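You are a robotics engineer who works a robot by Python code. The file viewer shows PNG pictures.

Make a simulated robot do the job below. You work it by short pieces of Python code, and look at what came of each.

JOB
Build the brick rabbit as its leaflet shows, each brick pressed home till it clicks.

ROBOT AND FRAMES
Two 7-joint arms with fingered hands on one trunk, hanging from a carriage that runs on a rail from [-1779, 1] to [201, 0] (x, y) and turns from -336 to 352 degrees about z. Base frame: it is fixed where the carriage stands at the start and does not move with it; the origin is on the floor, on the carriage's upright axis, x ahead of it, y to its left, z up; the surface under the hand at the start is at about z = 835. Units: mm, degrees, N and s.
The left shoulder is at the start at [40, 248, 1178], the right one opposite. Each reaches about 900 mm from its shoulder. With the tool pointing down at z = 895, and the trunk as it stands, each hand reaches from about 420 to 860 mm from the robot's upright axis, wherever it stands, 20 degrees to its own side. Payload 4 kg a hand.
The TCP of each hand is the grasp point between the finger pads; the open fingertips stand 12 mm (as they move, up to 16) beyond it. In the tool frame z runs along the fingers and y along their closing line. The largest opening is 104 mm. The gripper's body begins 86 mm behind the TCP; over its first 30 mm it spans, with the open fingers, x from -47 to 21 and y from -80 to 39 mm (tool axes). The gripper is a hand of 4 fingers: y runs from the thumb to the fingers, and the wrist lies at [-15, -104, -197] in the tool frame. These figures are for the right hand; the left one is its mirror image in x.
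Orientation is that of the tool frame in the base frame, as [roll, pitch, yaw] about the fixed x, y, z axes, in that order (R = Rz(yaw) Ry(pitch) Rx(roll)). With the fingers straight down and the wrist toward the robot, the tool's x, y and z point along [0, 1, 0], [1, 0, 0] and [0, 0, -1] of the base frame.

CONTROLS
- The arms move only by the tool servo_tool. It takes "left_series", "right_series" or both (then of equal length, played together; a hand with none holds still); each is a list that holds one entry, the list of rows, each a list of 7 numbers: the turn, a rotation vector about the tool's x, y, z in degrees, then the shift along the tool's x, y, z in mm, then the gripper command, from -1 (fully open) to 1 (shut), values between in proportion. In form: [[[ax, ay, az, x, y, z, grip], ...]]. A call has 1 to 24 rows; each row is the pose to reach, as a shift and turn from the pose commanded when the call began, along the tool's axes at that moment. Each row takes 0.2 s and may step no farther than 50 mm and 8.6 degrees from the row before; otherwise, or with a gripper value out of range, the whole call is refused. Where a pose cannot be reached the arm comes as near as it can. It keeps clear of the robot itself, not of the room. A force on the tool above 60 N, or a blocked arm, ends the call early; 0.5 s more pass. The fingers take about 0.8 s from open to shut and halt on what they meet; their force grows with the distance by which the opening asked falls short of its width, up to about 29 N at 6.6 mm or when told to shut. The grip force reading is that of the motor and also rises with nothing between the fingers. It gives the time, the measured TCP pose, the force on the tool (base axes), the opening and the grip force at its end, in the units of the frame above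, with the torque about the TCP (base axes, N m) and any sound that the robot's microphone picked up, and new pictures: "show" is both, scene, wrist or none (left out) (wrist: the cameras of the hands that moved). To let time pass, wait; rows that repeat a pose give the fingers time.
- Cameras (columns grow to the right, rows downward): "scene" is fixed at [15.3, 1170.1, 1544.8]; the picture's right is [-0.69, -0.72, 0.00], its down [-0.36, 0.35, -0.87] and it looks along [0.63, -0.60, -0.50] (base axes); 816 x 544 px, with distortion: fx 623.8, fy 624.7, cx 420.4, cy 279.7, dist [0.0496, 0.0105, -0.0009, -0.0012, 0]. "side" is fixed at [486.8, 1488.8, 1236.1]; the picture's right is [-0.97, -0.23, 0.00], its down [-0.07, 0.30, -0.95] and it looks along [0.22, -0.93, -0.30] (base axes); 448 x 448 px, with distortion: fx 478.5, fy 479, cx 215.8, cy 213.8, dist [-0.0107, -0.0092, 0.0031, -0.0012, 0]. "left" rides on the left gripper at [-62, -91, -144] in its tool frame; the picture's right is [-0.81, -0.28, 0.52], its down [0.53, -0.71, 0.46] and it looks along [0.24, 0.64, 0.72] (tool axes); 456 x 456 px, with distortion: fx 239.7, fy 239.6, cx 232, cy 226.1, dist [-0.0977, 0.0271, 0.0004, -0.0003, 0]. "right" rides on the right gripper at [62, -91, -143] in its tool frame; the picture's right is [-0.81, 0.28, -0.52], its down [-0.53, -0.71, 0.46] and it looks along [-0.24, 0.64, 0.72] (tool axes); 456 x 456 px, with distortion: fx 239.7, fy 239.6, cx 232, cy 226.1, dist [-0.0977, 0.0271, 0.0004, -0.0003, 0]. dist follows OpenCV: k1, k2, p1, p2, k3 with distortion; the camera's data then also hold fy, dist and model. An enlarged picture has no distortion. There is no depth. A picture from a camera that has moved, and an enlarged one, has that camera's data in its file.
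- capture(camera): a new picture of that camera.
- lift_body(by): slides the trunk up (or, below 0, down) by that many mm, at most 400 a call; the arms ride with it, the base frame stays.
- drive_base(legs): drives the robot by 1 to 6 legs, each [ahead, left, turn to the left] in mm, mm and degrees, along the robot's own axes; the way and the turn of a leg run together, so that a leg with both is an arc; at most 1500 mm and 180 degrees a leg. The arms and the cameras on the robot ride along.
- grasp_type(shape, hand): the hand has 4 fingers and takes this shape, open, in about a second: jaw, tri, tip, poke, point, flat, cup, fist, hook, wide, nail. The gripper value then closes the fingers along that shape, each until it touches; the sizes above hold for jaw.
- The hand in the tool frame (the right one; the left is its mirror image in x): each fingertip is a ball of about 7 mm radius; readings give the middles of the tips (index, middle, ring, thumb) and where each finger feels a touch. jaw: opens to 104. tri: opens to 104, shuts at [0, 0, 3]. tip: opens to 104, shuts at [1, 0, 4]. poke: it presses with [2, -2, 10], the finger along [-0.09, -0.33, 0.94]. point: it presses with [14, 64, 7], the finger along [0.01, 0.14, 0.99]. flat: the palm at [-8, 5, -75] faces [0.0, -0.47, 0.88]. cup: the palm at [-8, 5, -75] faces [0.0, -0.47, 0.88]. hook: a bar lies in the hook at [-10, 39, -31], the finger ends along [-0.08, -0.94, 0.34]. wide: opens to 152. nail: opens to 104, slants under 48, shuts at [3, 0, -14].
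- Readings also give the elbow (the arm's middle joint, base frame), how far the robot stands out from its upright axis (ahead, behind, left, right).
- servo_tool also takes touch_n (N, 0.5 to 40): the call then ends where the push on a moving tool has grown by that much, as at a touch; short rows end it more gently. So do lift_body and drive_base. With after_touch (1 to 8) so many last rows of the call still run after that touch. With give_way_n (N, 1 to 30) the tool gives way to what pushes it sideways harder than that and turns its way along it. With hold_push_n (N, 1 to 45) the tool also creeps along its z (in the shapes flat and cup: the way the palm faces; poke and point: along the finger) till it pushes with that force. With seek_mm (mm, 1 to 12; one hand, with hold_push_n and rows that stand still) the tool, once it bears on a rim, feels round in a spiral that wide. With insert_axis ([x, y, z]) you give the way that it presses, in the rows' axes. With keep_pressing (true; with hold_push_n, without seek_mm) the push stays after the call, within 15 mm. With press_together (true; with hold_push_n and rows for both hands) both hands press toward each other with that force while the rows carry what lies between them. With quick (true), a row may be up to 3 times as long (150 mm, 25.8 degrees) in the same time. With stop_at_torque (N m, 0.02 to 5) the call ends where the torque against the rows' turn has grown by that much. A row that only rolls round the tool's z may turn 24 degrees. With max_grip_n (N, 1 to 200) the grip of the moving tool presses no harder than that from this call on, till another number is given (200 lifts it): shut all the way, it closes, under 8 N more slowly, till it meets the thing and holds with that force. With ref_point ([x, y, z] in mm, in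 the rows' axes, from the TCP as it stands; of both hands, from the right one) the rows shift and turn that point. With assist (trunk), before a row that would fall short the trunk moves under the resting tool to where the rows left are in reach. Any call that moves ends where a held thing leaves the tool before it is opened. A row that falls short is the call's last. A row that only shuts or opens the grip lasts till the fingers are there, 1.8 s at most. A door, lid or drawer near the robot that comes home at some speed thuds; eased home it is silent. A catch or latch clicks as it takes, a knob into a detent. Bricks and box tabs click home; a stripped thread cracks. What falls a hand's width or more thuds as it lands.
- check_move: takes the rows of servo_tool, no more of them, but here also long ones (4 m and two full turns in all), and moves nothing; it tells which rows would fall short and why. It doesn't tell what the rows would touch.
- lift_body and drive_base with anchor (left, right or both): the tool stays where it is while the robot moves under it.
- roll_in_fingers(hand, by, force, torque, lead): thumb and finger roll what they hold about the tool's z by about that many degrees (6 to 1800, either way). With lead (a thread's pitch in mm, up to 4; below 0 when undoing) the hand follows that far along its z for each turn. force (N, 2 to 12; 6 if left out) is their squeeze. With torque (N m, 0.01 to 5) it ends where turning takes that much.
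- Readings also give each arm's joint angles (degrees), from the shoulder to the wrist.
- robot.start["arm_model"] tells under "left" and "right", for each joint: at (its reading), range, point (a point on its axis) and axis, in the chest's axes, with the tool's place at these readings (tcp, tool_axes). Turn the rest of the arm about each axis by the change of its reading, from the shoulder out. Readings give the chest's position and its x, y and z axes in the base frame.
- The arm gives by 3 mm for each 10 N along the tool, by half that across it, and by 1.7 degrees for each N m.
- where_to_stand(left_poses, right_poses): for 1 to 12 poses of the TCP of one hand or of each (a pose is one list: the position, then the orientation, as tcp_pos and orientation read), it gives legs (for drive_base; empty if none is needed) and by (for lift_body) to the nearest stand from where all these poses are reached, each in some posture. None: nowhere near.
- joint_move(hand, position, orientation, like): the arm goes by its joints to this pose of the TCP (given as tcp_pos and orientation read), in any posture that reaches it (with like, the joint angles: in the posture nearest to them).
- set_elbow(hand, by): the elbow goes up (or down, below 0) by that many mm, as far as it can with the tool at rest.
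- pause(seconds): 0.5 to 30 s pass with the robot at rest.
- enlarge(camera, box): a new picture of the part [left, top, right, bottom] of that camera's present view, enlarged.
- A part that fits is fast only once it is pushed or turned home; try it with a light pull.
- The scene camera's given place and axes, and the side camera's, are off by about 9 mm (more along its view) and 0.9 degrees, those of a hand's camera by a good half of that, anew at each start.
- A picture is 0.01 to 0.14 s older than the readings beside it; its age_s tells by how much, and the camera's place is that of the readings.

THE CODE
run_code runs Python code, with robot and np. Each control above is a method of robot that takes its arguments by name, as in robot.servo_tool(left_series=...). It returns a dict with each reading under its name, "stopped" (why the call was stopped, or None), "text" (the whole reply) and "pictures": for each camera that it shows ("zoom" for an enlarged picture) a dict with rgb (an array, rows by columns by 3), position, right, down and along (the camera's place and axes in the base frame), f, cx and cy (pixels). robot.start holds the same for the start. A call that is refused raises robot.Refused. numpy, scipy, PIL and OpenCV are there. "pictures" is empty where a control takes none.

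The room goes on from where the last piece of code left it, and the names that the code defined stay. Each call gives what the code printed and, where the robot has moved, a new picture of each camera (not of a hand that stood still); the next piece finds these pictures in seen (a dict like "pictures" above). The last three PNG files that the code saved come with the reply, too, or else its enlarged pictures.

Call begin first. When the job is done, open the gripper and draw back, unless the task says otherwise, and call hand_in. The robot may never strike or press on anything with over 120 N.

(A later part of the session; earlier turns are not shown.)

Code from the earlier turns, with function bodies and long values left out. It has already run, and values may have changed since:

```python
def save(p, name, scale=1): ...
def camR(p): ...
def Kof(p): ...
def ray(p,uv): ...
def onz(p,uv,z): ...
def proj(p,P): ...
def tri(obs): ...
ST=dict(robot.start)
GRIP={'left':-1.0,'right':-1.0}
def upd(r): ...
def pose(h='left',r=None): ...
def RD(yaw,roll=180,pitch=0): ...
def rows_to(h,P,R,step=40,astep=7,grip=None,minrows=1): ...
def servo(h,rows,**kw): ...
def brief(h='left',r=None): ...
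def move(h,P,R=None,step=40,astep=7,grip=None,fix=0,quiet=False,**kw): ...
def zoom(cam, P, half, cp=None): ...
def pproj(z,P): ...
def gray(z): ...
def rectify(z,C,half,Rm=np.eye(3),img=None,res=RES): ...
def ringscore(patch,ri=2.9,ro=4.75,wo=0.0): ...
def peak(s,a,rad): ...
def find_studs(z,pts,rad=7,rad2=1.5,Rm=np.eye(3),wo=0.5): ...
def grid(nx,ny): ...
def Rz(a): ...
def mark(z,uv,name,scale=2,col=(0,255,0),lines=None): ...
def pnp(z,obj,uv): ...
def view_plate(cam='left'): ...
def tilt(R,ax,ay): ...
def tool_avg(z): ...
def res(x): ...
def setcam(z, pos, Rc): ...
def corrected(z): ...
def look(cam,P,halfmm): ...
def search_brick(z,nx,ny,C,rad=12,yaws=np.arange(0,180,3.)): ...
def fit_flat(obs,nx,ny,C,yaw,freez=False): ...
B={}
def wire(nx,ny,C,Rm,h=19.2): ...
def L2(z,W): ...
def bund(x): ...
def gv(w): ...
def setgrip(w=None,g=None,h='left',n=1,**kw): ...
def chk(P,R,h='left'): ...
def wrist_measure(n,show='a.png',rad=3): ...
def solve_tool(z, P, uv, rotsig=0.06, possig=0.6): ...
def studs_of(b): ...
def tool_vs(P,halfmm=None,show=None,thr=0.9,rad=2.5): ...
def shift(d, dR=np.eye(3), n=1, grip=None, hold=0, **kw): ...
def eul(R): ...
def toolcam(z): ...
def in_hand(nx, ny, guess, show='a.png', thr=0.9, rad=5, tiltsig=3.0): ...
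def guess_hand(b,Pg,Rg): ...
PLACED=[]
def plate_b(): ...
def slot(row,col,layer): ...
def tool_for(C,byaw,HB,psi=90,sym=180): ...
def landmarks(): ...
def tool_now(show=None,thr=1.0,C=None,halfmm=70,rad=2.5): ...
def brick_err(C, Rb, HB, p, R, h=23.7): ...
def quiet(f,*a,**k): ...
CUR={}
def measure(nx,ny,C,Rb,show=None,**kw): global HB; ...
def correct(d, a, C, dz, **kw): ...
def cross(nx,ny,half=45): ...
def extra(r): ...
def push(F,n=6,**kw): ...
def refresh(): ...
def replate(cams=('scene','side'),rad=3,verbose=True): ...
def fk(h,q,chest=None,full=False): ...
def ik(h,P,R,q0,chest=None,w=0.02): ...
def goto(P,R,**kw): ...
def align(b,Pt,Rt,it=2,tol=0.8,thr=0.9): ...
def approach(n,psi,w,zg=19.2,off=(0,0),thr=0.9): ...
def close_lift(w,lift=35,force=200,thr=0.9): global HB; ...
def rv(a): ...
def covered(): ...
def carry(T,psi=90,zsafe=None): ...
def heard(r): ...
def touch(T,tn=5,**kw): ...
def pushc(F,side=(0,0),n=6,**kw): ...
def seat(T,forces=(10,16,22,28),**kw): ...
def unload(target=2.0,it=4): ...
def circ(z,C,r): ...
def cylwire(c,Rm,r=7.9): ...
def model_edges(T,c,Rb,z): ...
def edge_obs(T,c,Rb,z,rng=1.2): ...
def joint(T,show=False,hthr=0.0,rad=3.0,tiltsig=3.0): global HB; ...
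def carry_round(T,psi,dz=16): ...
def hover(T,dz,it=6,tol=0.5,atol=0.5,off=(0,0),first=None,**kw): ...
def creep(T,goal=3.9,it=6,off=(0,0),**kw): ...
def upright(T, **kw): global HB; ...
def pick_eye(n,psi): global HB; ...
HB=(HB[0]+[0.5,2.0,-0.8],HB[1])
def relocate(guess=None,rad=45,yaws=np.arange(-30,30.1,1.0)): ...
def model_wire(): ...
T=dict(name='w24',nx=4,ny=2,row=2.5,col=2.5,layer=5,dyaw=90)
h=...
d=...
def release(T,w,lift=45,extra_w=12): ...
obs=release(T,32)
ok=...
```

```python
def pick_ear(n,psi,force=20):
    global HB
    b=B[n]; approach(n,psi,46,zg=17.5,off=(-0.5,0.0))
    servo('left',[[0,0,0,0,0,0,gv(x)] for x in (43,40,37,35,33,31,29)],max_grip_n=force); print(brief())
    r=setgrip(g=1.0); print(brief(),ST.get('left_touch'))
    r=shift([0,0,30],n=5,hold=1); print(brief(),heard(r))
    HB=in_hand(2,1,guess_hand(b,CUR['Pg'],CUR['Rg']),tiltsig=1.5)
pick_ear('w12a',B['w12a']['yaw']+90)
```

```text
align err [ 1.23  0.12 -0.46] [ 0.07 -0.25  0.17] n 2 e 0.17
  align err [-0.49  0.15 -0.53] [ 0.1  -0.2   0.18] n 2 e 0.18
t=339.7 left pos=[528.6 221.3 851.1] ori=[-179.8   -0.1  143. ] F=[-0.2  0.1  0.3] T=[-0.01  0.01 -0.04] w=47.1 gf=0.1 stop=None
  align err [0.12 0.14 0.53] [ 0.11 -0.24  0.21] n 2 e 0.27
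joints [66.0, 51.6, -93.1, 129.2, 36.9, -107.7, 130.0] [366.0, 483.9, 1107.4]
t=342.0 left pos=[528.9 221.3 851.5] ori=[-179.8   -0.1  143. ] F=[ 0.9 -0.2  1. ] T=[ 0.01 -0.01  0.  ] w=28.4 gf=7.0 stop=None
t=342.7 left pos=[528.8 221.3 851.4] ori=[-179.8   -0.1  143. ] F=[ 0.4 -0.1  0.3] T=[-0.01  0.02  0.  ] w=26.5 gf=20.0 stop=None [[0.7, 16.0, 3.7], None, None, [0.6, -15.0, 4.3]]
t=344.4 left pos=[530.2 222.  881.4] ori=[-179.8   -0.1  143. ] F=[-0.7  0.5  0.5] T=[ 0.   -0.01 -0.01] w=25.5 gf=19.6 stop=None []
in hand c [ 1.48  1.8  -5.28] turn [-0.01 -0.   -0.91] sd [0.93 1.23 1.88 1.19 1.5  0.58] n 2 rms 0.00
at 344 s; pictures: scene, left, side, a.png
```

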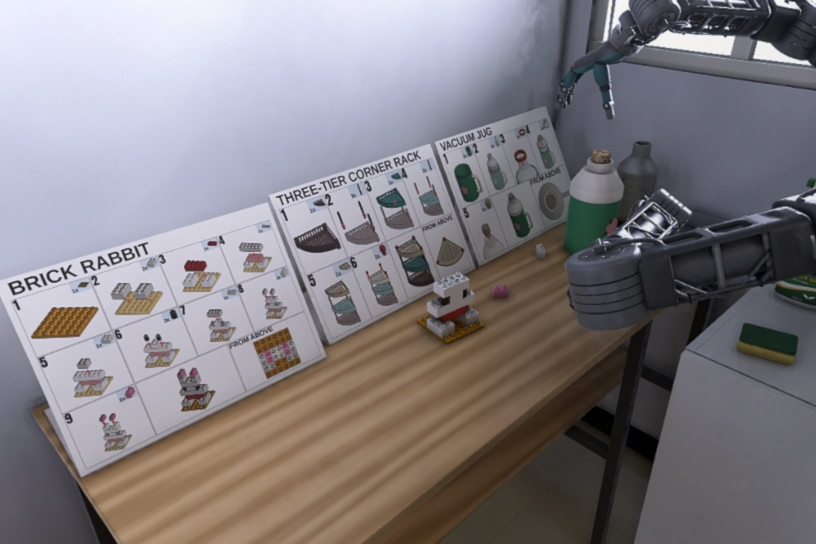

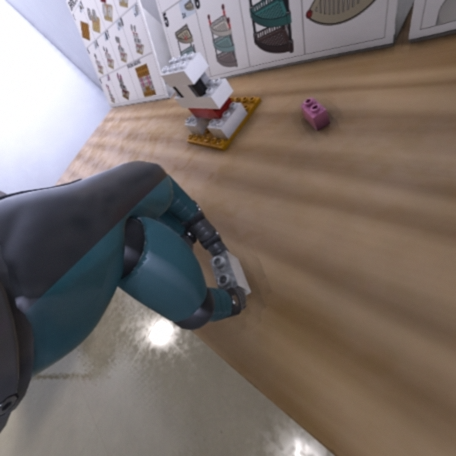

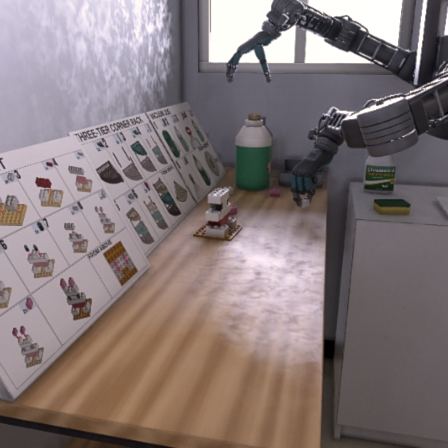

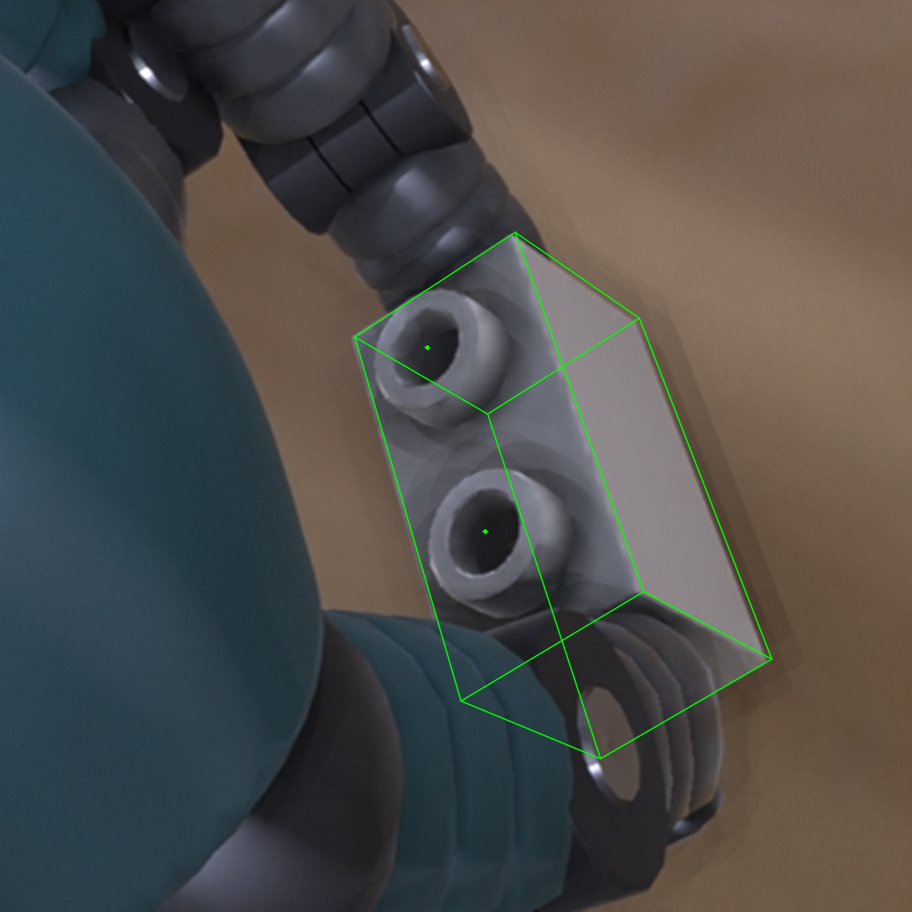

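```python
T=dict(name='w12a',nx=2,ny=1,row=2.5,col=4,layer=6,dyaw=0,edges=True)
goto([580,260,960],RD(115),step=20,astep=6)
carry(T,zsafe=1005); shift([0,0,0],hold=1); joint(T); d,a=joint(T,show=2)
```

```text
t=350.4 left pos=[721.7 376.5 970.5] ori=[-179.7   -0.2   81.9] F=[0.3 0.1 0.3] T=[ 0.   -0.02 -0.04] w=25.4 gf=19.7 stop=None [77.9, 70.2, -80.4, 98.8, 70.9, -54.9, 25.0]
  off [-2.03 -2.44 17.27] turn [0.35 0.67 0.37] | hand [ 0.78  0.73 -7.62] plate [ 0.09 -0.08 -0.03] n [14, 25, 26, 2, 1, 0] edges ['76/80', '78/78', '82/82'] F [-0.8  0.7  0. ]
  off [-1.99 -2.47 17.31] turn [0.36 0.66 0.31] | hand [ 0.81  0.79 -7.54] plate [ 0.04 -0.03 -0.02] n [14, 25, 27, 2, 1, 2] edges ['77/80', '78/78', '82/82'] F [-0.8  0.7  0. ]
at 351 s; pictures: scene, left, side, c.png, b.png, a.png
```

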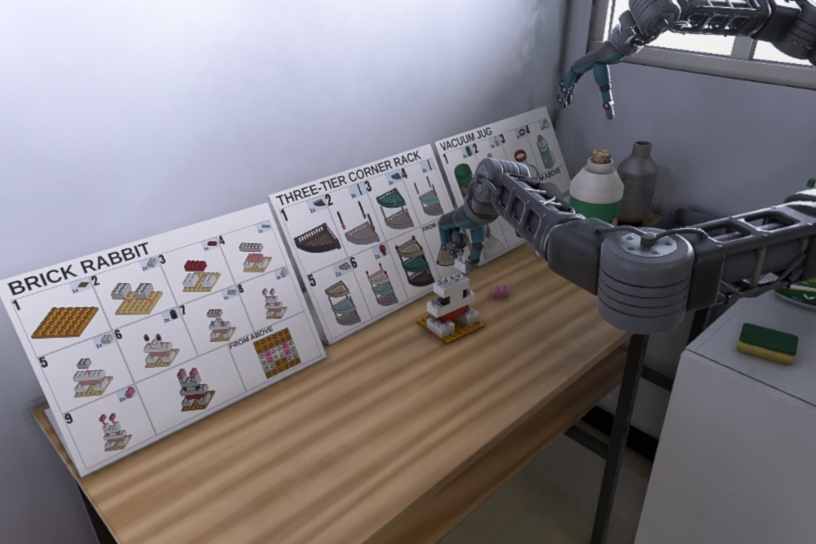

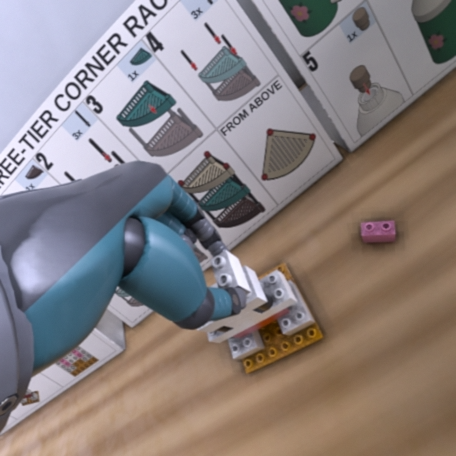

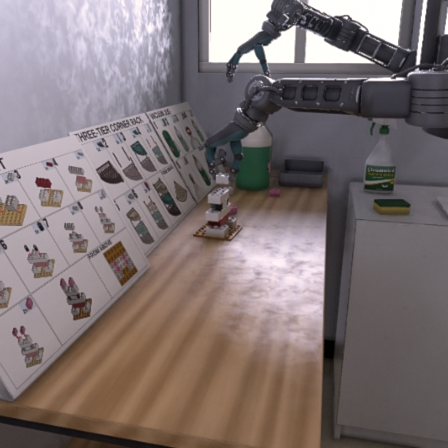

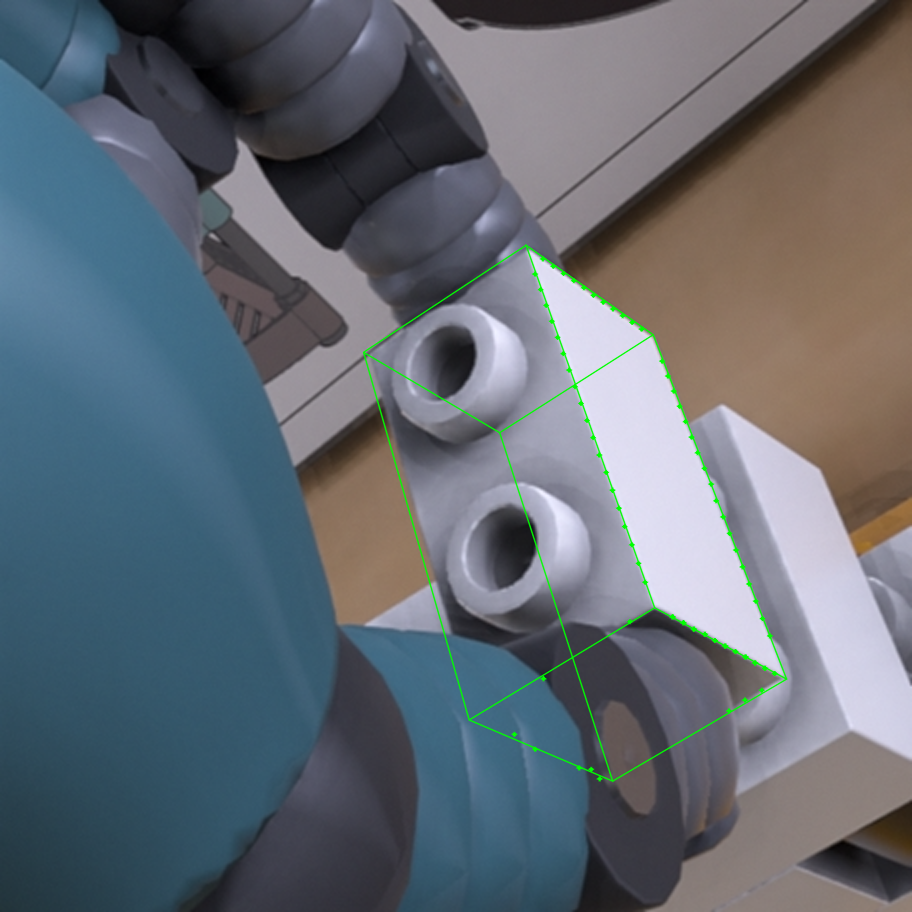

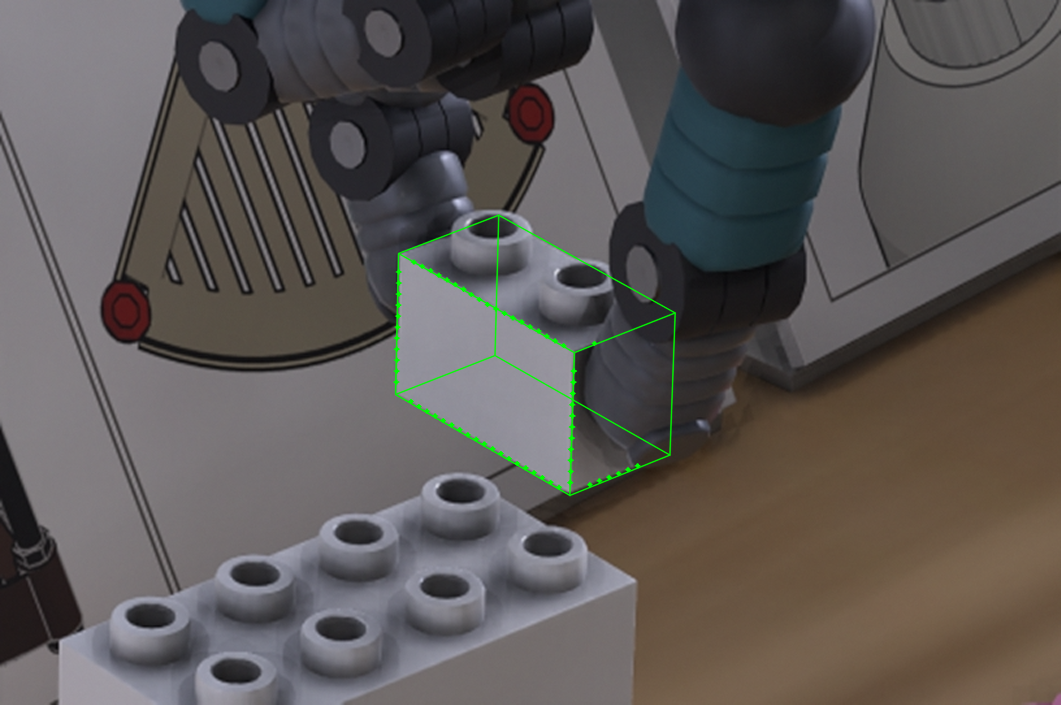

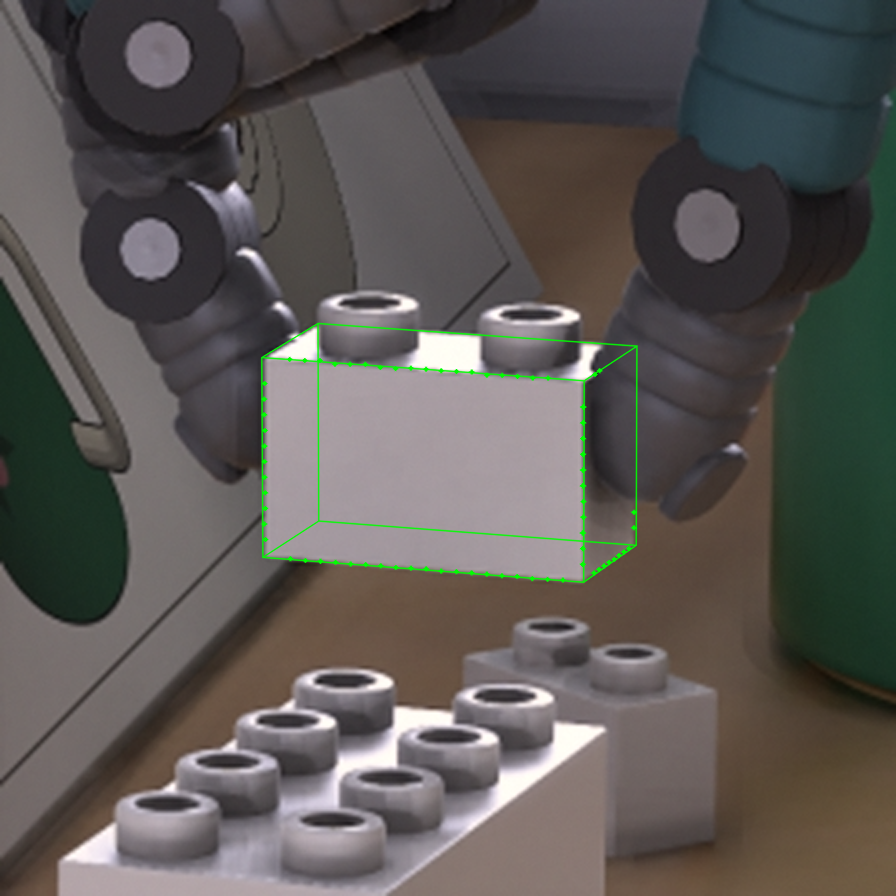

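```python
def place_small(T,first=None,forces=(6,10,14,18)):
    d,a=hover(T,6.2,tol=0.5,atol=0.7,first=first,it=5)
    h=creep(T,goal=3.95,it=8); d,a=CUR['d'],CUR['a']; ok=h
    if not h and np.abs(d[:2]).max()<0.9 and d[2]<4.0 and np.abs(a).max()<3:
        for F in forces:
            r=pushc(F,side=(-0.4,0) if F>6 else (0,0)); d,a=joint(T)
            if heard(r): ok=True; break
            if np.abs(d[:2]).max()>1.5 or np.abs(a).max()>4: break
    print('clicked',ok); joint(T,show=1); return ok
ok=place_small(T,first=(d,a))
```

```text
off [-0.53  0.21  7.71] turn [ 0.29  0.42 -1.09] | hand [ 1.22  0.82 -7.61] plate [-0.06  0.13  0.07] n [13, 22, 26, 2, 1, 0] edges ['75/79', '75/77', '66/71'] F [ 1.  -0.2  0.5]
  off [0.38 0.32 6.45] turn [ 0.27 -0.47 -1.17] | hand [ 1.46  0.91 -7.53] plate [ 0.02 -0.05  0.01] n [13, 23, 26, 2, 1, 2] edges ['75/78', '76/78', '75/77'] F [0.4 0.5 0.1]
  off [ 0.81 -0.55  6.06] turn [ 0.34  0.09 -0.15] | hand [ 1.52  0.99 -7.38] plate [-0.    0.01  0.  ] n [14, 23, 26, 2, 1, 2] edges ['77/80', '75/77', '76/77'] F [ 0.3 -0.4  0.2]
  off [ 0.29 -0.19  5.76] turn [ 0.39  0.17 -0.16] | hand [ 1.51  0.96 -7.43] plate [ 0.02 -0.03 -0.01] n [14, 23, 25, 2, 2, 2] edges ['74/75', '73/77', '75/77'] F [-0.3  0.5  0.5]
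  off [-0.45  0.69  4.81] turn [ 0.29  0.08 -0.21] | hand [ 1.4   0.78 -7.7 ] plate [-0.04  0.04 -0.02] n [14, 23, 24, 2, 2, 2] edges ['76/77', '66/76', '69/75'] F [0.4 0.3 0.2]
  off [-0.18 -0.18  3.71] turn [ 0.58  0.05 -0.07] | hand [ 1.24  0.8  -7.68] plate [0.41 0.13 0.23] n [14, 23, 25, 2, 1, 1] edges ['76/76', '69/75', '73/74'] F [-1.   0.1  0.7]
t=356.2 left pos=[723.3 378.7 956.6] ori=[179.6   0.3  83.8] F=[-1.5  0.1  5.1] T=[0.01 0.03 0.02] w=25.8 gf=20.3 stop=None []
  off [-0.15 -0.11  3.03] turn [-0.32  0.44  0.12] | hand [ 1.12  0.65 -8.12] plate [ 0.16 -0.03  0.04] n [14, 22, 27, 2, 2, 2] edges ['77/78', '72/76', '63/69'] F [-1.5  0.1  5.1]
t=357.6 left pos=[724.8 378.4 953.4] ori=[179.4   0.2  83.9] F=[-2.2  0.2 10.1] T=[-0.02  0.01  0.  ] w=25.9 gf=20.0 stop=None ['heard: click']
  off [ 0.12 -0.2   0.4 ] turn [0.11 0.2  0.24] | hand [ 1.11  0.6  -8.63] plate [ 0.14 -0.07  0.02] n [13, 23, 26, 2, 1, 2] edges ['65/67', '58/68', '56/66'] F [-2.2  0.2 10.1]
clicked True
  off [ 0.12 -0.19  0.3 ] turn [0.2  0.21 0.24] | hand [ 1.09  0.58 -8.66] plate [ 0.01 -0.03 -0.01] n [13, 23, 27, 2, 1, 2] edges ['62/65', '57/67', '54/70'] F [-2.2  0.2 10.1]
at 358 s; pictures: scene, left, side, c.png, b.png, a.png
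```

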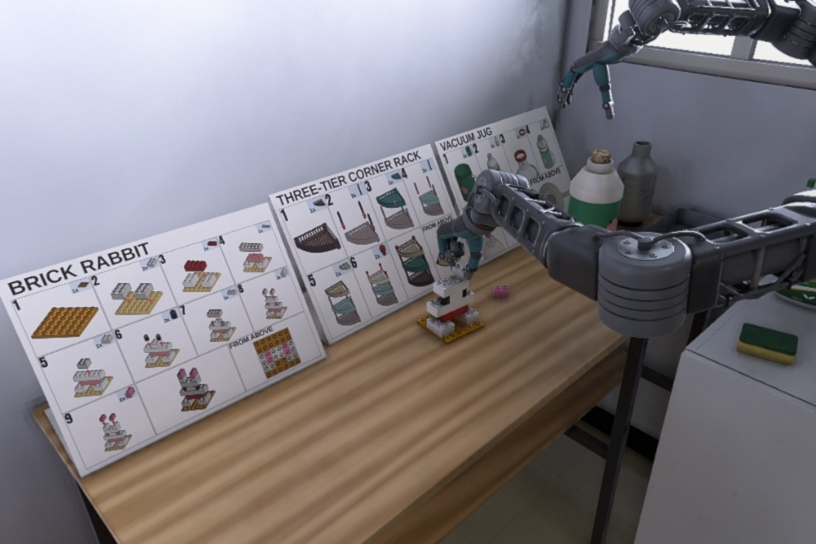

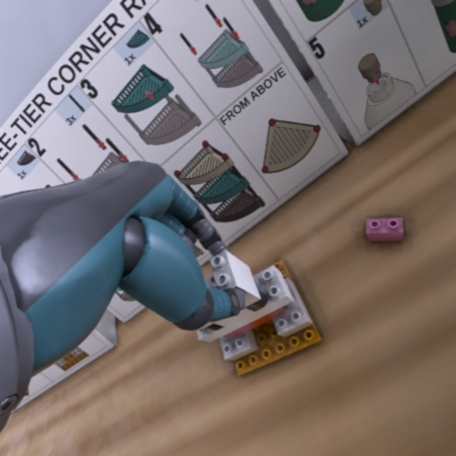

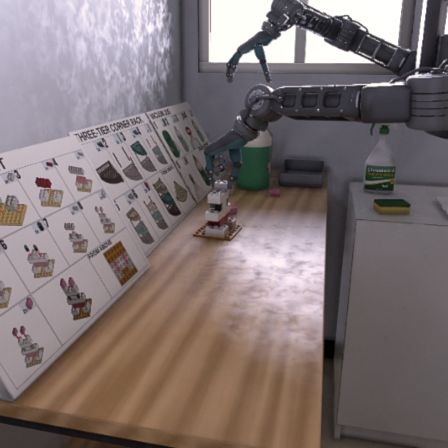

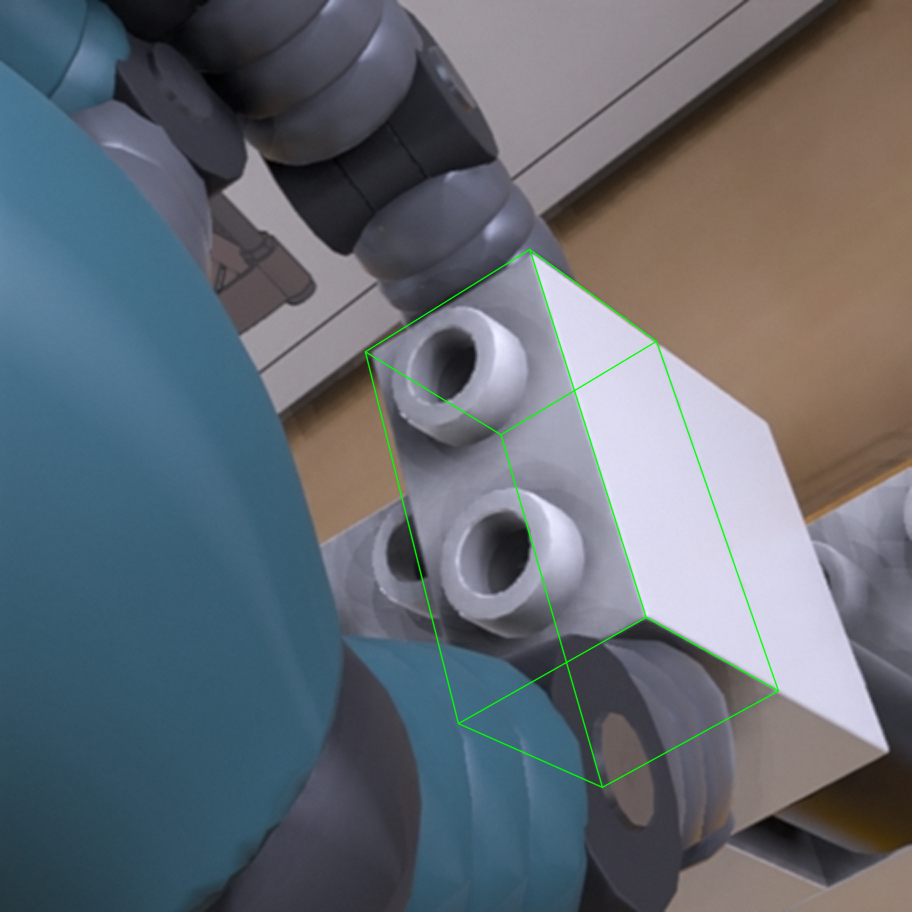

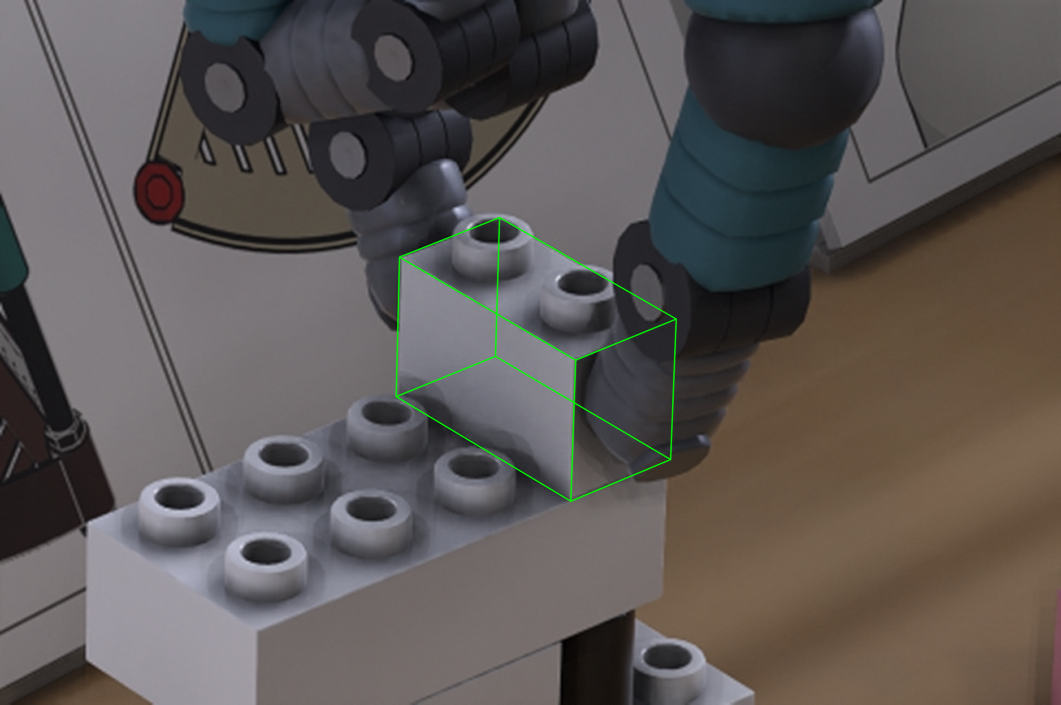

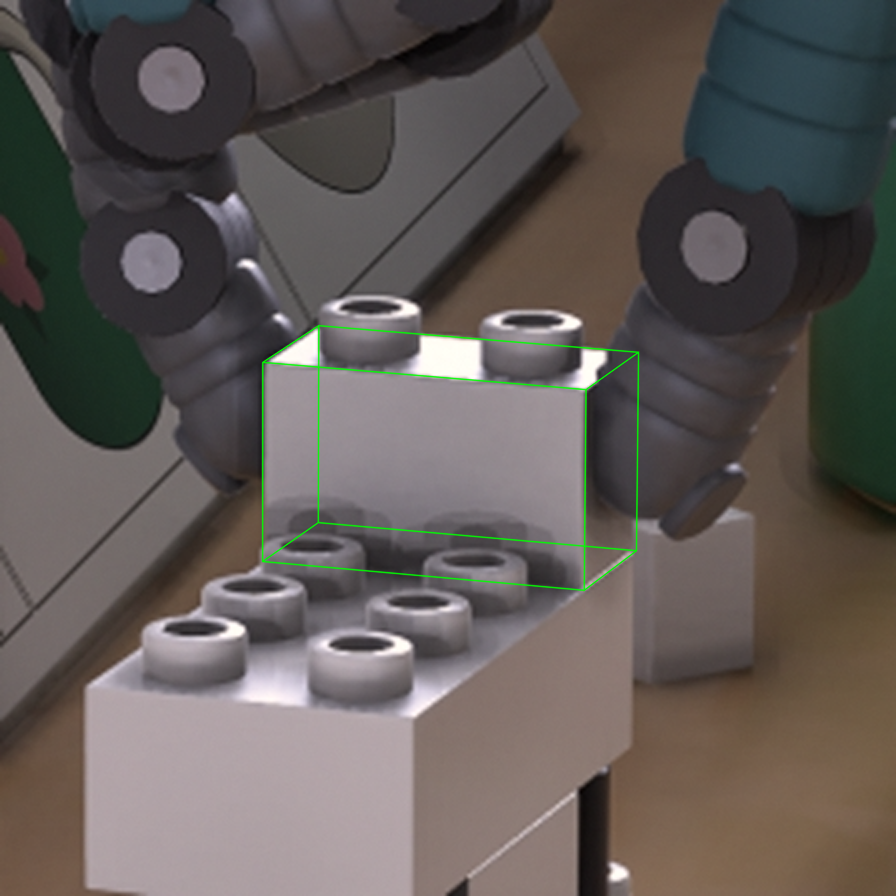

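```python
r=pushc(13,side=(-0.4,0)); joint(T)
obs=release(T,32)
goto([700,300,1005],RD(70),step=20)
goto([735,170,930],RD(50),step=20,grip=gv(46)); print(ST['left_joint angles'],ST['left_elbow'],ST['right_elbow'])
pick_ear('w12b',B['w12b']['yaw']-90)
```

```text
t=359.0 left pos=[724.9 378.5 953.2] ori=[179.4   0.3  83.8] F=[-1.7 -0.5 12. ] T=[ 0.    0.05 -0.02] w=26.1 gf=19.9 stop=None []
  off [ 0.06 -0.11  0.38] turn [0.1  0.06 0.19] | hand [ 0.94  0.5  -8.88] plate [ 0.02  0.02 -0.  ] n [13, 23, 27, 2, 1, 2] edges ['62/64', '61/69', '56/65'] F [-1.7 -0.5 12. ]
  unload [0.42 1.04 8.31] []
  unload [ 0.15 -0.03  6.7 ] []
  unload [ 0.85 -0.31  5.37] []
t=364.0 left pos=[723.9 377.1 952.1] ori=[179.7   0.2  83.8] F=[ 0.3  0.7 -0.8] T=[0.01 0.01 0.03] w=43.9 gf=0.0 stop=None []
t=366.2 left pos=[721.2 378.7 996.7] ori=[179.7   0.2  83.8] F=[-0.7  0.2 -0.2] T=[ 0.04  0.03 -0.04] w=44.5 gf=0.0 stop=None []
plate moved [-0.85 -0.54  0.13] now [726.75 402.38 845.8 ] -6.57 n [25, 28] med 0.060
    w23a image residual mm (right, down) [array([-0.04, -0.02]), array([-0.15, -0.18])]
    w23b image residual mm (right, down) [array([-0.01, -0.  ]), array([-0.01, -0.01])]
    w26 image residual mm (right, down) [array([0.14, 0.1 ]), array([0.1, 0. ])]
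    w24 image residual mm (right, down) [array([0.03, 0.15]), array([0.03, 0.06])]
    w12a image residual mm (right, down) [array([-0.09,  0.19]), array([0.05, 0.08])]
[74.0, 48.0, -80.2, 93.1, 76.1, -51.7, 5.4] [390.9, 471.2, 1139.8] [452.9, -310.5, 1337.7]
  align err [-0.18 -1.   -2.4 ] [0.1  0.27 0.19] n 2 e 0.01
  align err [-0.33 -0.08 -0.38] [-0.19 -0.07  0.31] n 2 e 0.08
t=374.4 left pos=[776.4  34.6 850.8] ori=[-179.8   -0.1   48.1] F=[ 0.5  0.3 -0.5] T=[ 0.02  0.02 -0.01] w=46.1 gf=0.0 stop=None
  align err [ 0.51 -1.27  1.21] [-0.18 -0.04  0.22] n 2 e 0.08
  align err [0.68 0.41 0.61] [-0.19 -0.15 -0.34] n 2 e 0.12
joints [71.1, 23.7, -85.2, 71.5, 68.7, -45.4, 9.4] [454.9, 350.6, 1106.1]
t=377.2 left pos=[776.3  32.5 851.5] ori=[-179.7    0.    48.6] F=[ 0.9 -0.3  0.6] T=[ 0.    0.01 -0.03] w=28.5 gf=3.6 stop=None
t=378.1 left pos=[776.3  32.3 851.6] ori=[-179.7    0.    48.6] F=[0.3 0.3 0.4] T=[0.   0.01 0.02] w=25.2 gf=19.8 stop=None [[0.0, 16.4, 3.8], None, None, [-0.2, -15.0, 3.2]]
t=379.8 left pos=[776.2  33.  882.6] ori=[-179.7    0.    48.6] F=[ 0.7 -0.5  1. ] T=[ 0.    0.05 -0.01] w=25.1 gf=19.8 stop=None []
in hand c [ 2.26  1.44 -6.27] turn [ 0.11 -0.   -0.29] sd [0.93 1.21 1.85 1.18 1.5  0.6 ] n 2 rms 0.00
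at 380 s; pictures: scene, left, side, a.png
```

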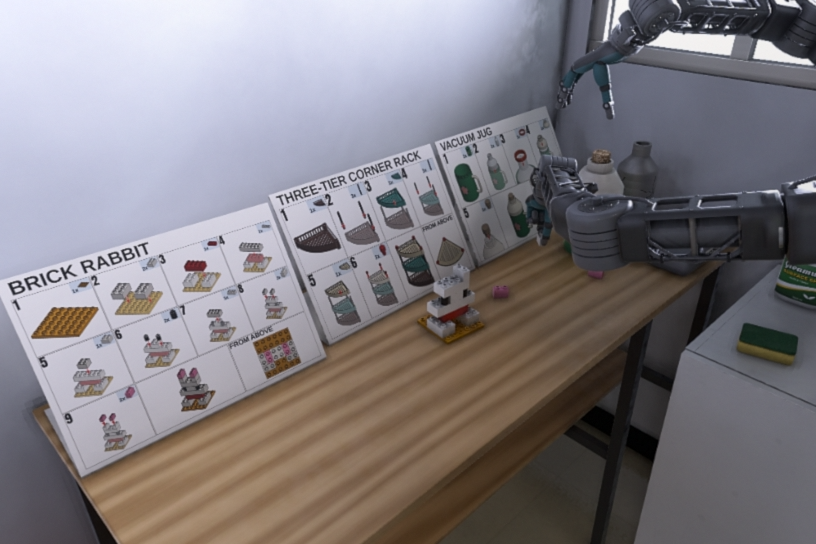

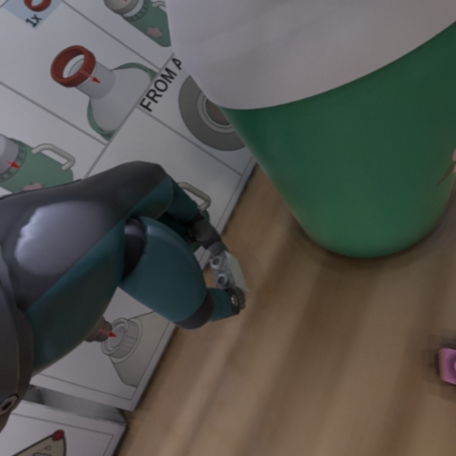

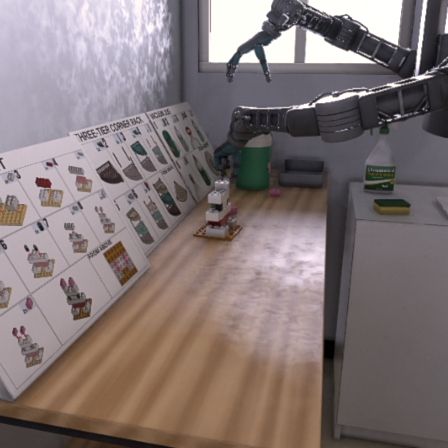

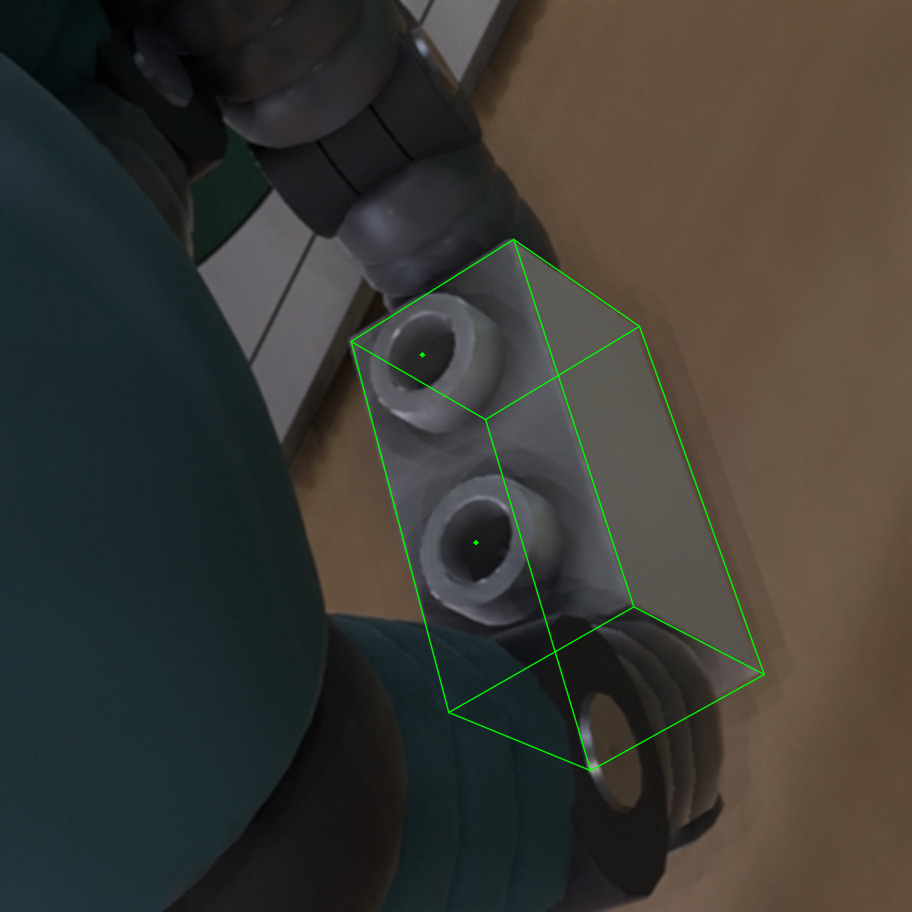

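```python
T=dict(name='w12b',nx=2,ny=1,row=2.5,col=1,layer=6,dyaw=0,edges=True)
goto([735,170,915],RD(50),step=20)
goto([700,260,1015],RD(70),step=20)
carry(T,zsafe=1015); shift([0,0,0],hold=1); joint(T); d,a=joint(T)
ok=place_small(T,first=(d,a))
```

```text
t=387.1 left pos=[728.4 423.4 968.6] ori=[179.9  -0.2  83.1] F=[-0.1 -0.1  0.5] T=[0.01 0.01 0.01] w=25.0 gf=20.1 stop=None [73.3, 71.8, -74.7, 93.6, 74.1, -54.0, 17.6]
  off [-0.13 -2.53 16.91] turn [0.07 0.02 0.17] | hand [ 1.26  0.64 -8.53] plate [-0.01 -0.07 -0.08] n [19, 22, 24, 2, 1, 0] edges ['73/74', '73/80', '68/81'] F [-1.3  0.   0.4]
  off [-0.12 -2.51 16.91] turn [ 0.11 -0.01  0.19] | hand [ 1.28  0.7  -8.43] plate [-0.01 -0.01  0.  ] n [19, 22, 26, 2, 1, 2] edges ['73/73', '67/79', '71/81'] F [-1.3  0.   0.4]
  off [-0.72 -0.18  7.21] turn [0.13 0.   0.24] | hand [ 1.19  0.56 -8.61] plate [-0.01  0.03 -0.  ] n [19, 19, 21, 2, 1, 2] edges ['74/76', '69/79', '66/80'] F [ 0.7 -0.2 -0.5]
  off [0.84 0.13 7.12] turn [ 0.34  0.02 -0.87] | hand [ 1.59  0.79 -8.38] plate [-0.01  0.04  0.02] n [19, 19, 21, 2, 1, 2] edges ['74/75', '78/79', '78/81'] F [-0.5  0.1  0.1]
  off [-0.76  0.48  6.27] turn [ 0.26  0.1  -0.  ] | hand [ 1.51  0.68 -8.63] plate [ 0.01 -0.06 -0.03] n [19, 19, 22, 2, 2, 0] edges ['75/75', '77/79', '78/81'] F [ 0.6 -0.8 -0.5]
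  off [-0.08 -0.73  6.92] turn [ 0.2  -0.06 -0.14] | hand [ 1.56  0.69 -8.5 ] plate [0.02 0.   0.02] n [19, 19, 22, 2, 2, 2] edges ['75/75', '63/80', '71/83'] F [-0.4 -0.1 -0.7]
  off [-0.06 -0.6   6.03] turn [ 0.27  0.04 -0.07] | hand [ 1.53  0.71 -8.59] plate [ 0.02 -0.01  0.01] n [19, 19, 22, 2, 1, 0] edges ['76/76', '79/80', '79/82'] F [ 0.7 -1.  -0.7]
  off [-0.15  0.81  4.87] turn [ 0.26  0.03 -0.14] | hand [ 1.58  0.74 -8.46] plate [-0.04  0.02 -0.  ] n [19, 18, 21, 2, 1, 2] edges ['75/76', '69/79', '76/82'] F [ 0.5  0.5 -0.7]
  off [-0.91  0.14  4.8 ] turn [ 0.23  0.01 -0.11] | hand [ 1.61  0.78 -8.37] plate [ 0.02 -0.01 -0.  ] n [19, 19, 22, 2, 2, 0] edges ['74/75', '70/78', '65/81'] F [-0.1  0.5 -0.9]
  off [-0.24 -0.46  4.72] turn [ 0.24 -0.07 -0.11] | hand [ 1.55  0.65 -8.47] plate [-0.02 -0.01  0.03] n [18, 19, 22, 2, 2, 2] edges ['75/75', '70/77', '66/81'] F [ 0.  -0.9 -0.8]
  off [-0.06 -0.12  3.98] turn [ 0.56  0.01 -0.12] | hand [ 1.52  0.7  -8.53] plate [-0.03 -0.24 -0.07] n [19, 19, 21, 2, 1, 0] edges ['75/75', '75/79', '72/83'] F [0.1 0.5 1. ]
  off [-0.02 -0.12  3.73] turn [ 0.15  0.14 -0.11] | hand [ 1.56  0.7  -8.72] plate [ 0.03  0.   -0.  ] n [18, 18, 22, 2, 1, 0] edges ['75/75', '77/78', '78/78'] F [-1.5  0.3  2.2]
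t=395.7 left pos=[728.6 424.1 955.5] ori=[179.8  -0.2  83.9] F=[-1.6 -1.1  5.3] T=[0.01 0.06 0.01] w=25.0 gf=20.7 stop=None []
  off [0.05 0.08 2.45] turn [-0.21  0.21 -0.13] | hand [ 1.67  0.67 -8.8 ] plate [0.07 0.08 0.  ] n [18, 18, 22, 2, 1, 0] edges ['76/77', '81/82', '80/82'] F [-1.6 -1.1  5.3]
t=397.1 left pos=[729.5 425.5 951.9] ori=[179.6  -0.2  83.9] F=[-1.9 -0.2  8.9] T=[-0.04  0.04  0.  ] w=25.3 gf=20.2 stop=None ['heard: click']
  off [0.14 0.08 0.46] turn [-0.1   0.11 -0.15] | hand [ 1.63  0.55 -9.23] plate [ 0.25  0.09 -0.06] n [19, 18, 21, 2, 1, 2] edges ['72/74', '67/77', '67/71'] F [-1.9 -0.2  8.9]
clicked True
  off [0.14 0.02 0.48] turn [-0.12  0.15 -0.18] | hand [ 1.58  0.5  -9.33] plate [ 0.01 -0.02 -0.02] n [19, 18, 22, 2, 1, 2] edges ['71/74', '72/80', '68/72'] F [-1.9 -0.2  8.9]
at 397 s; pictures: scene, left, side, c.png, b.png, a.png
```

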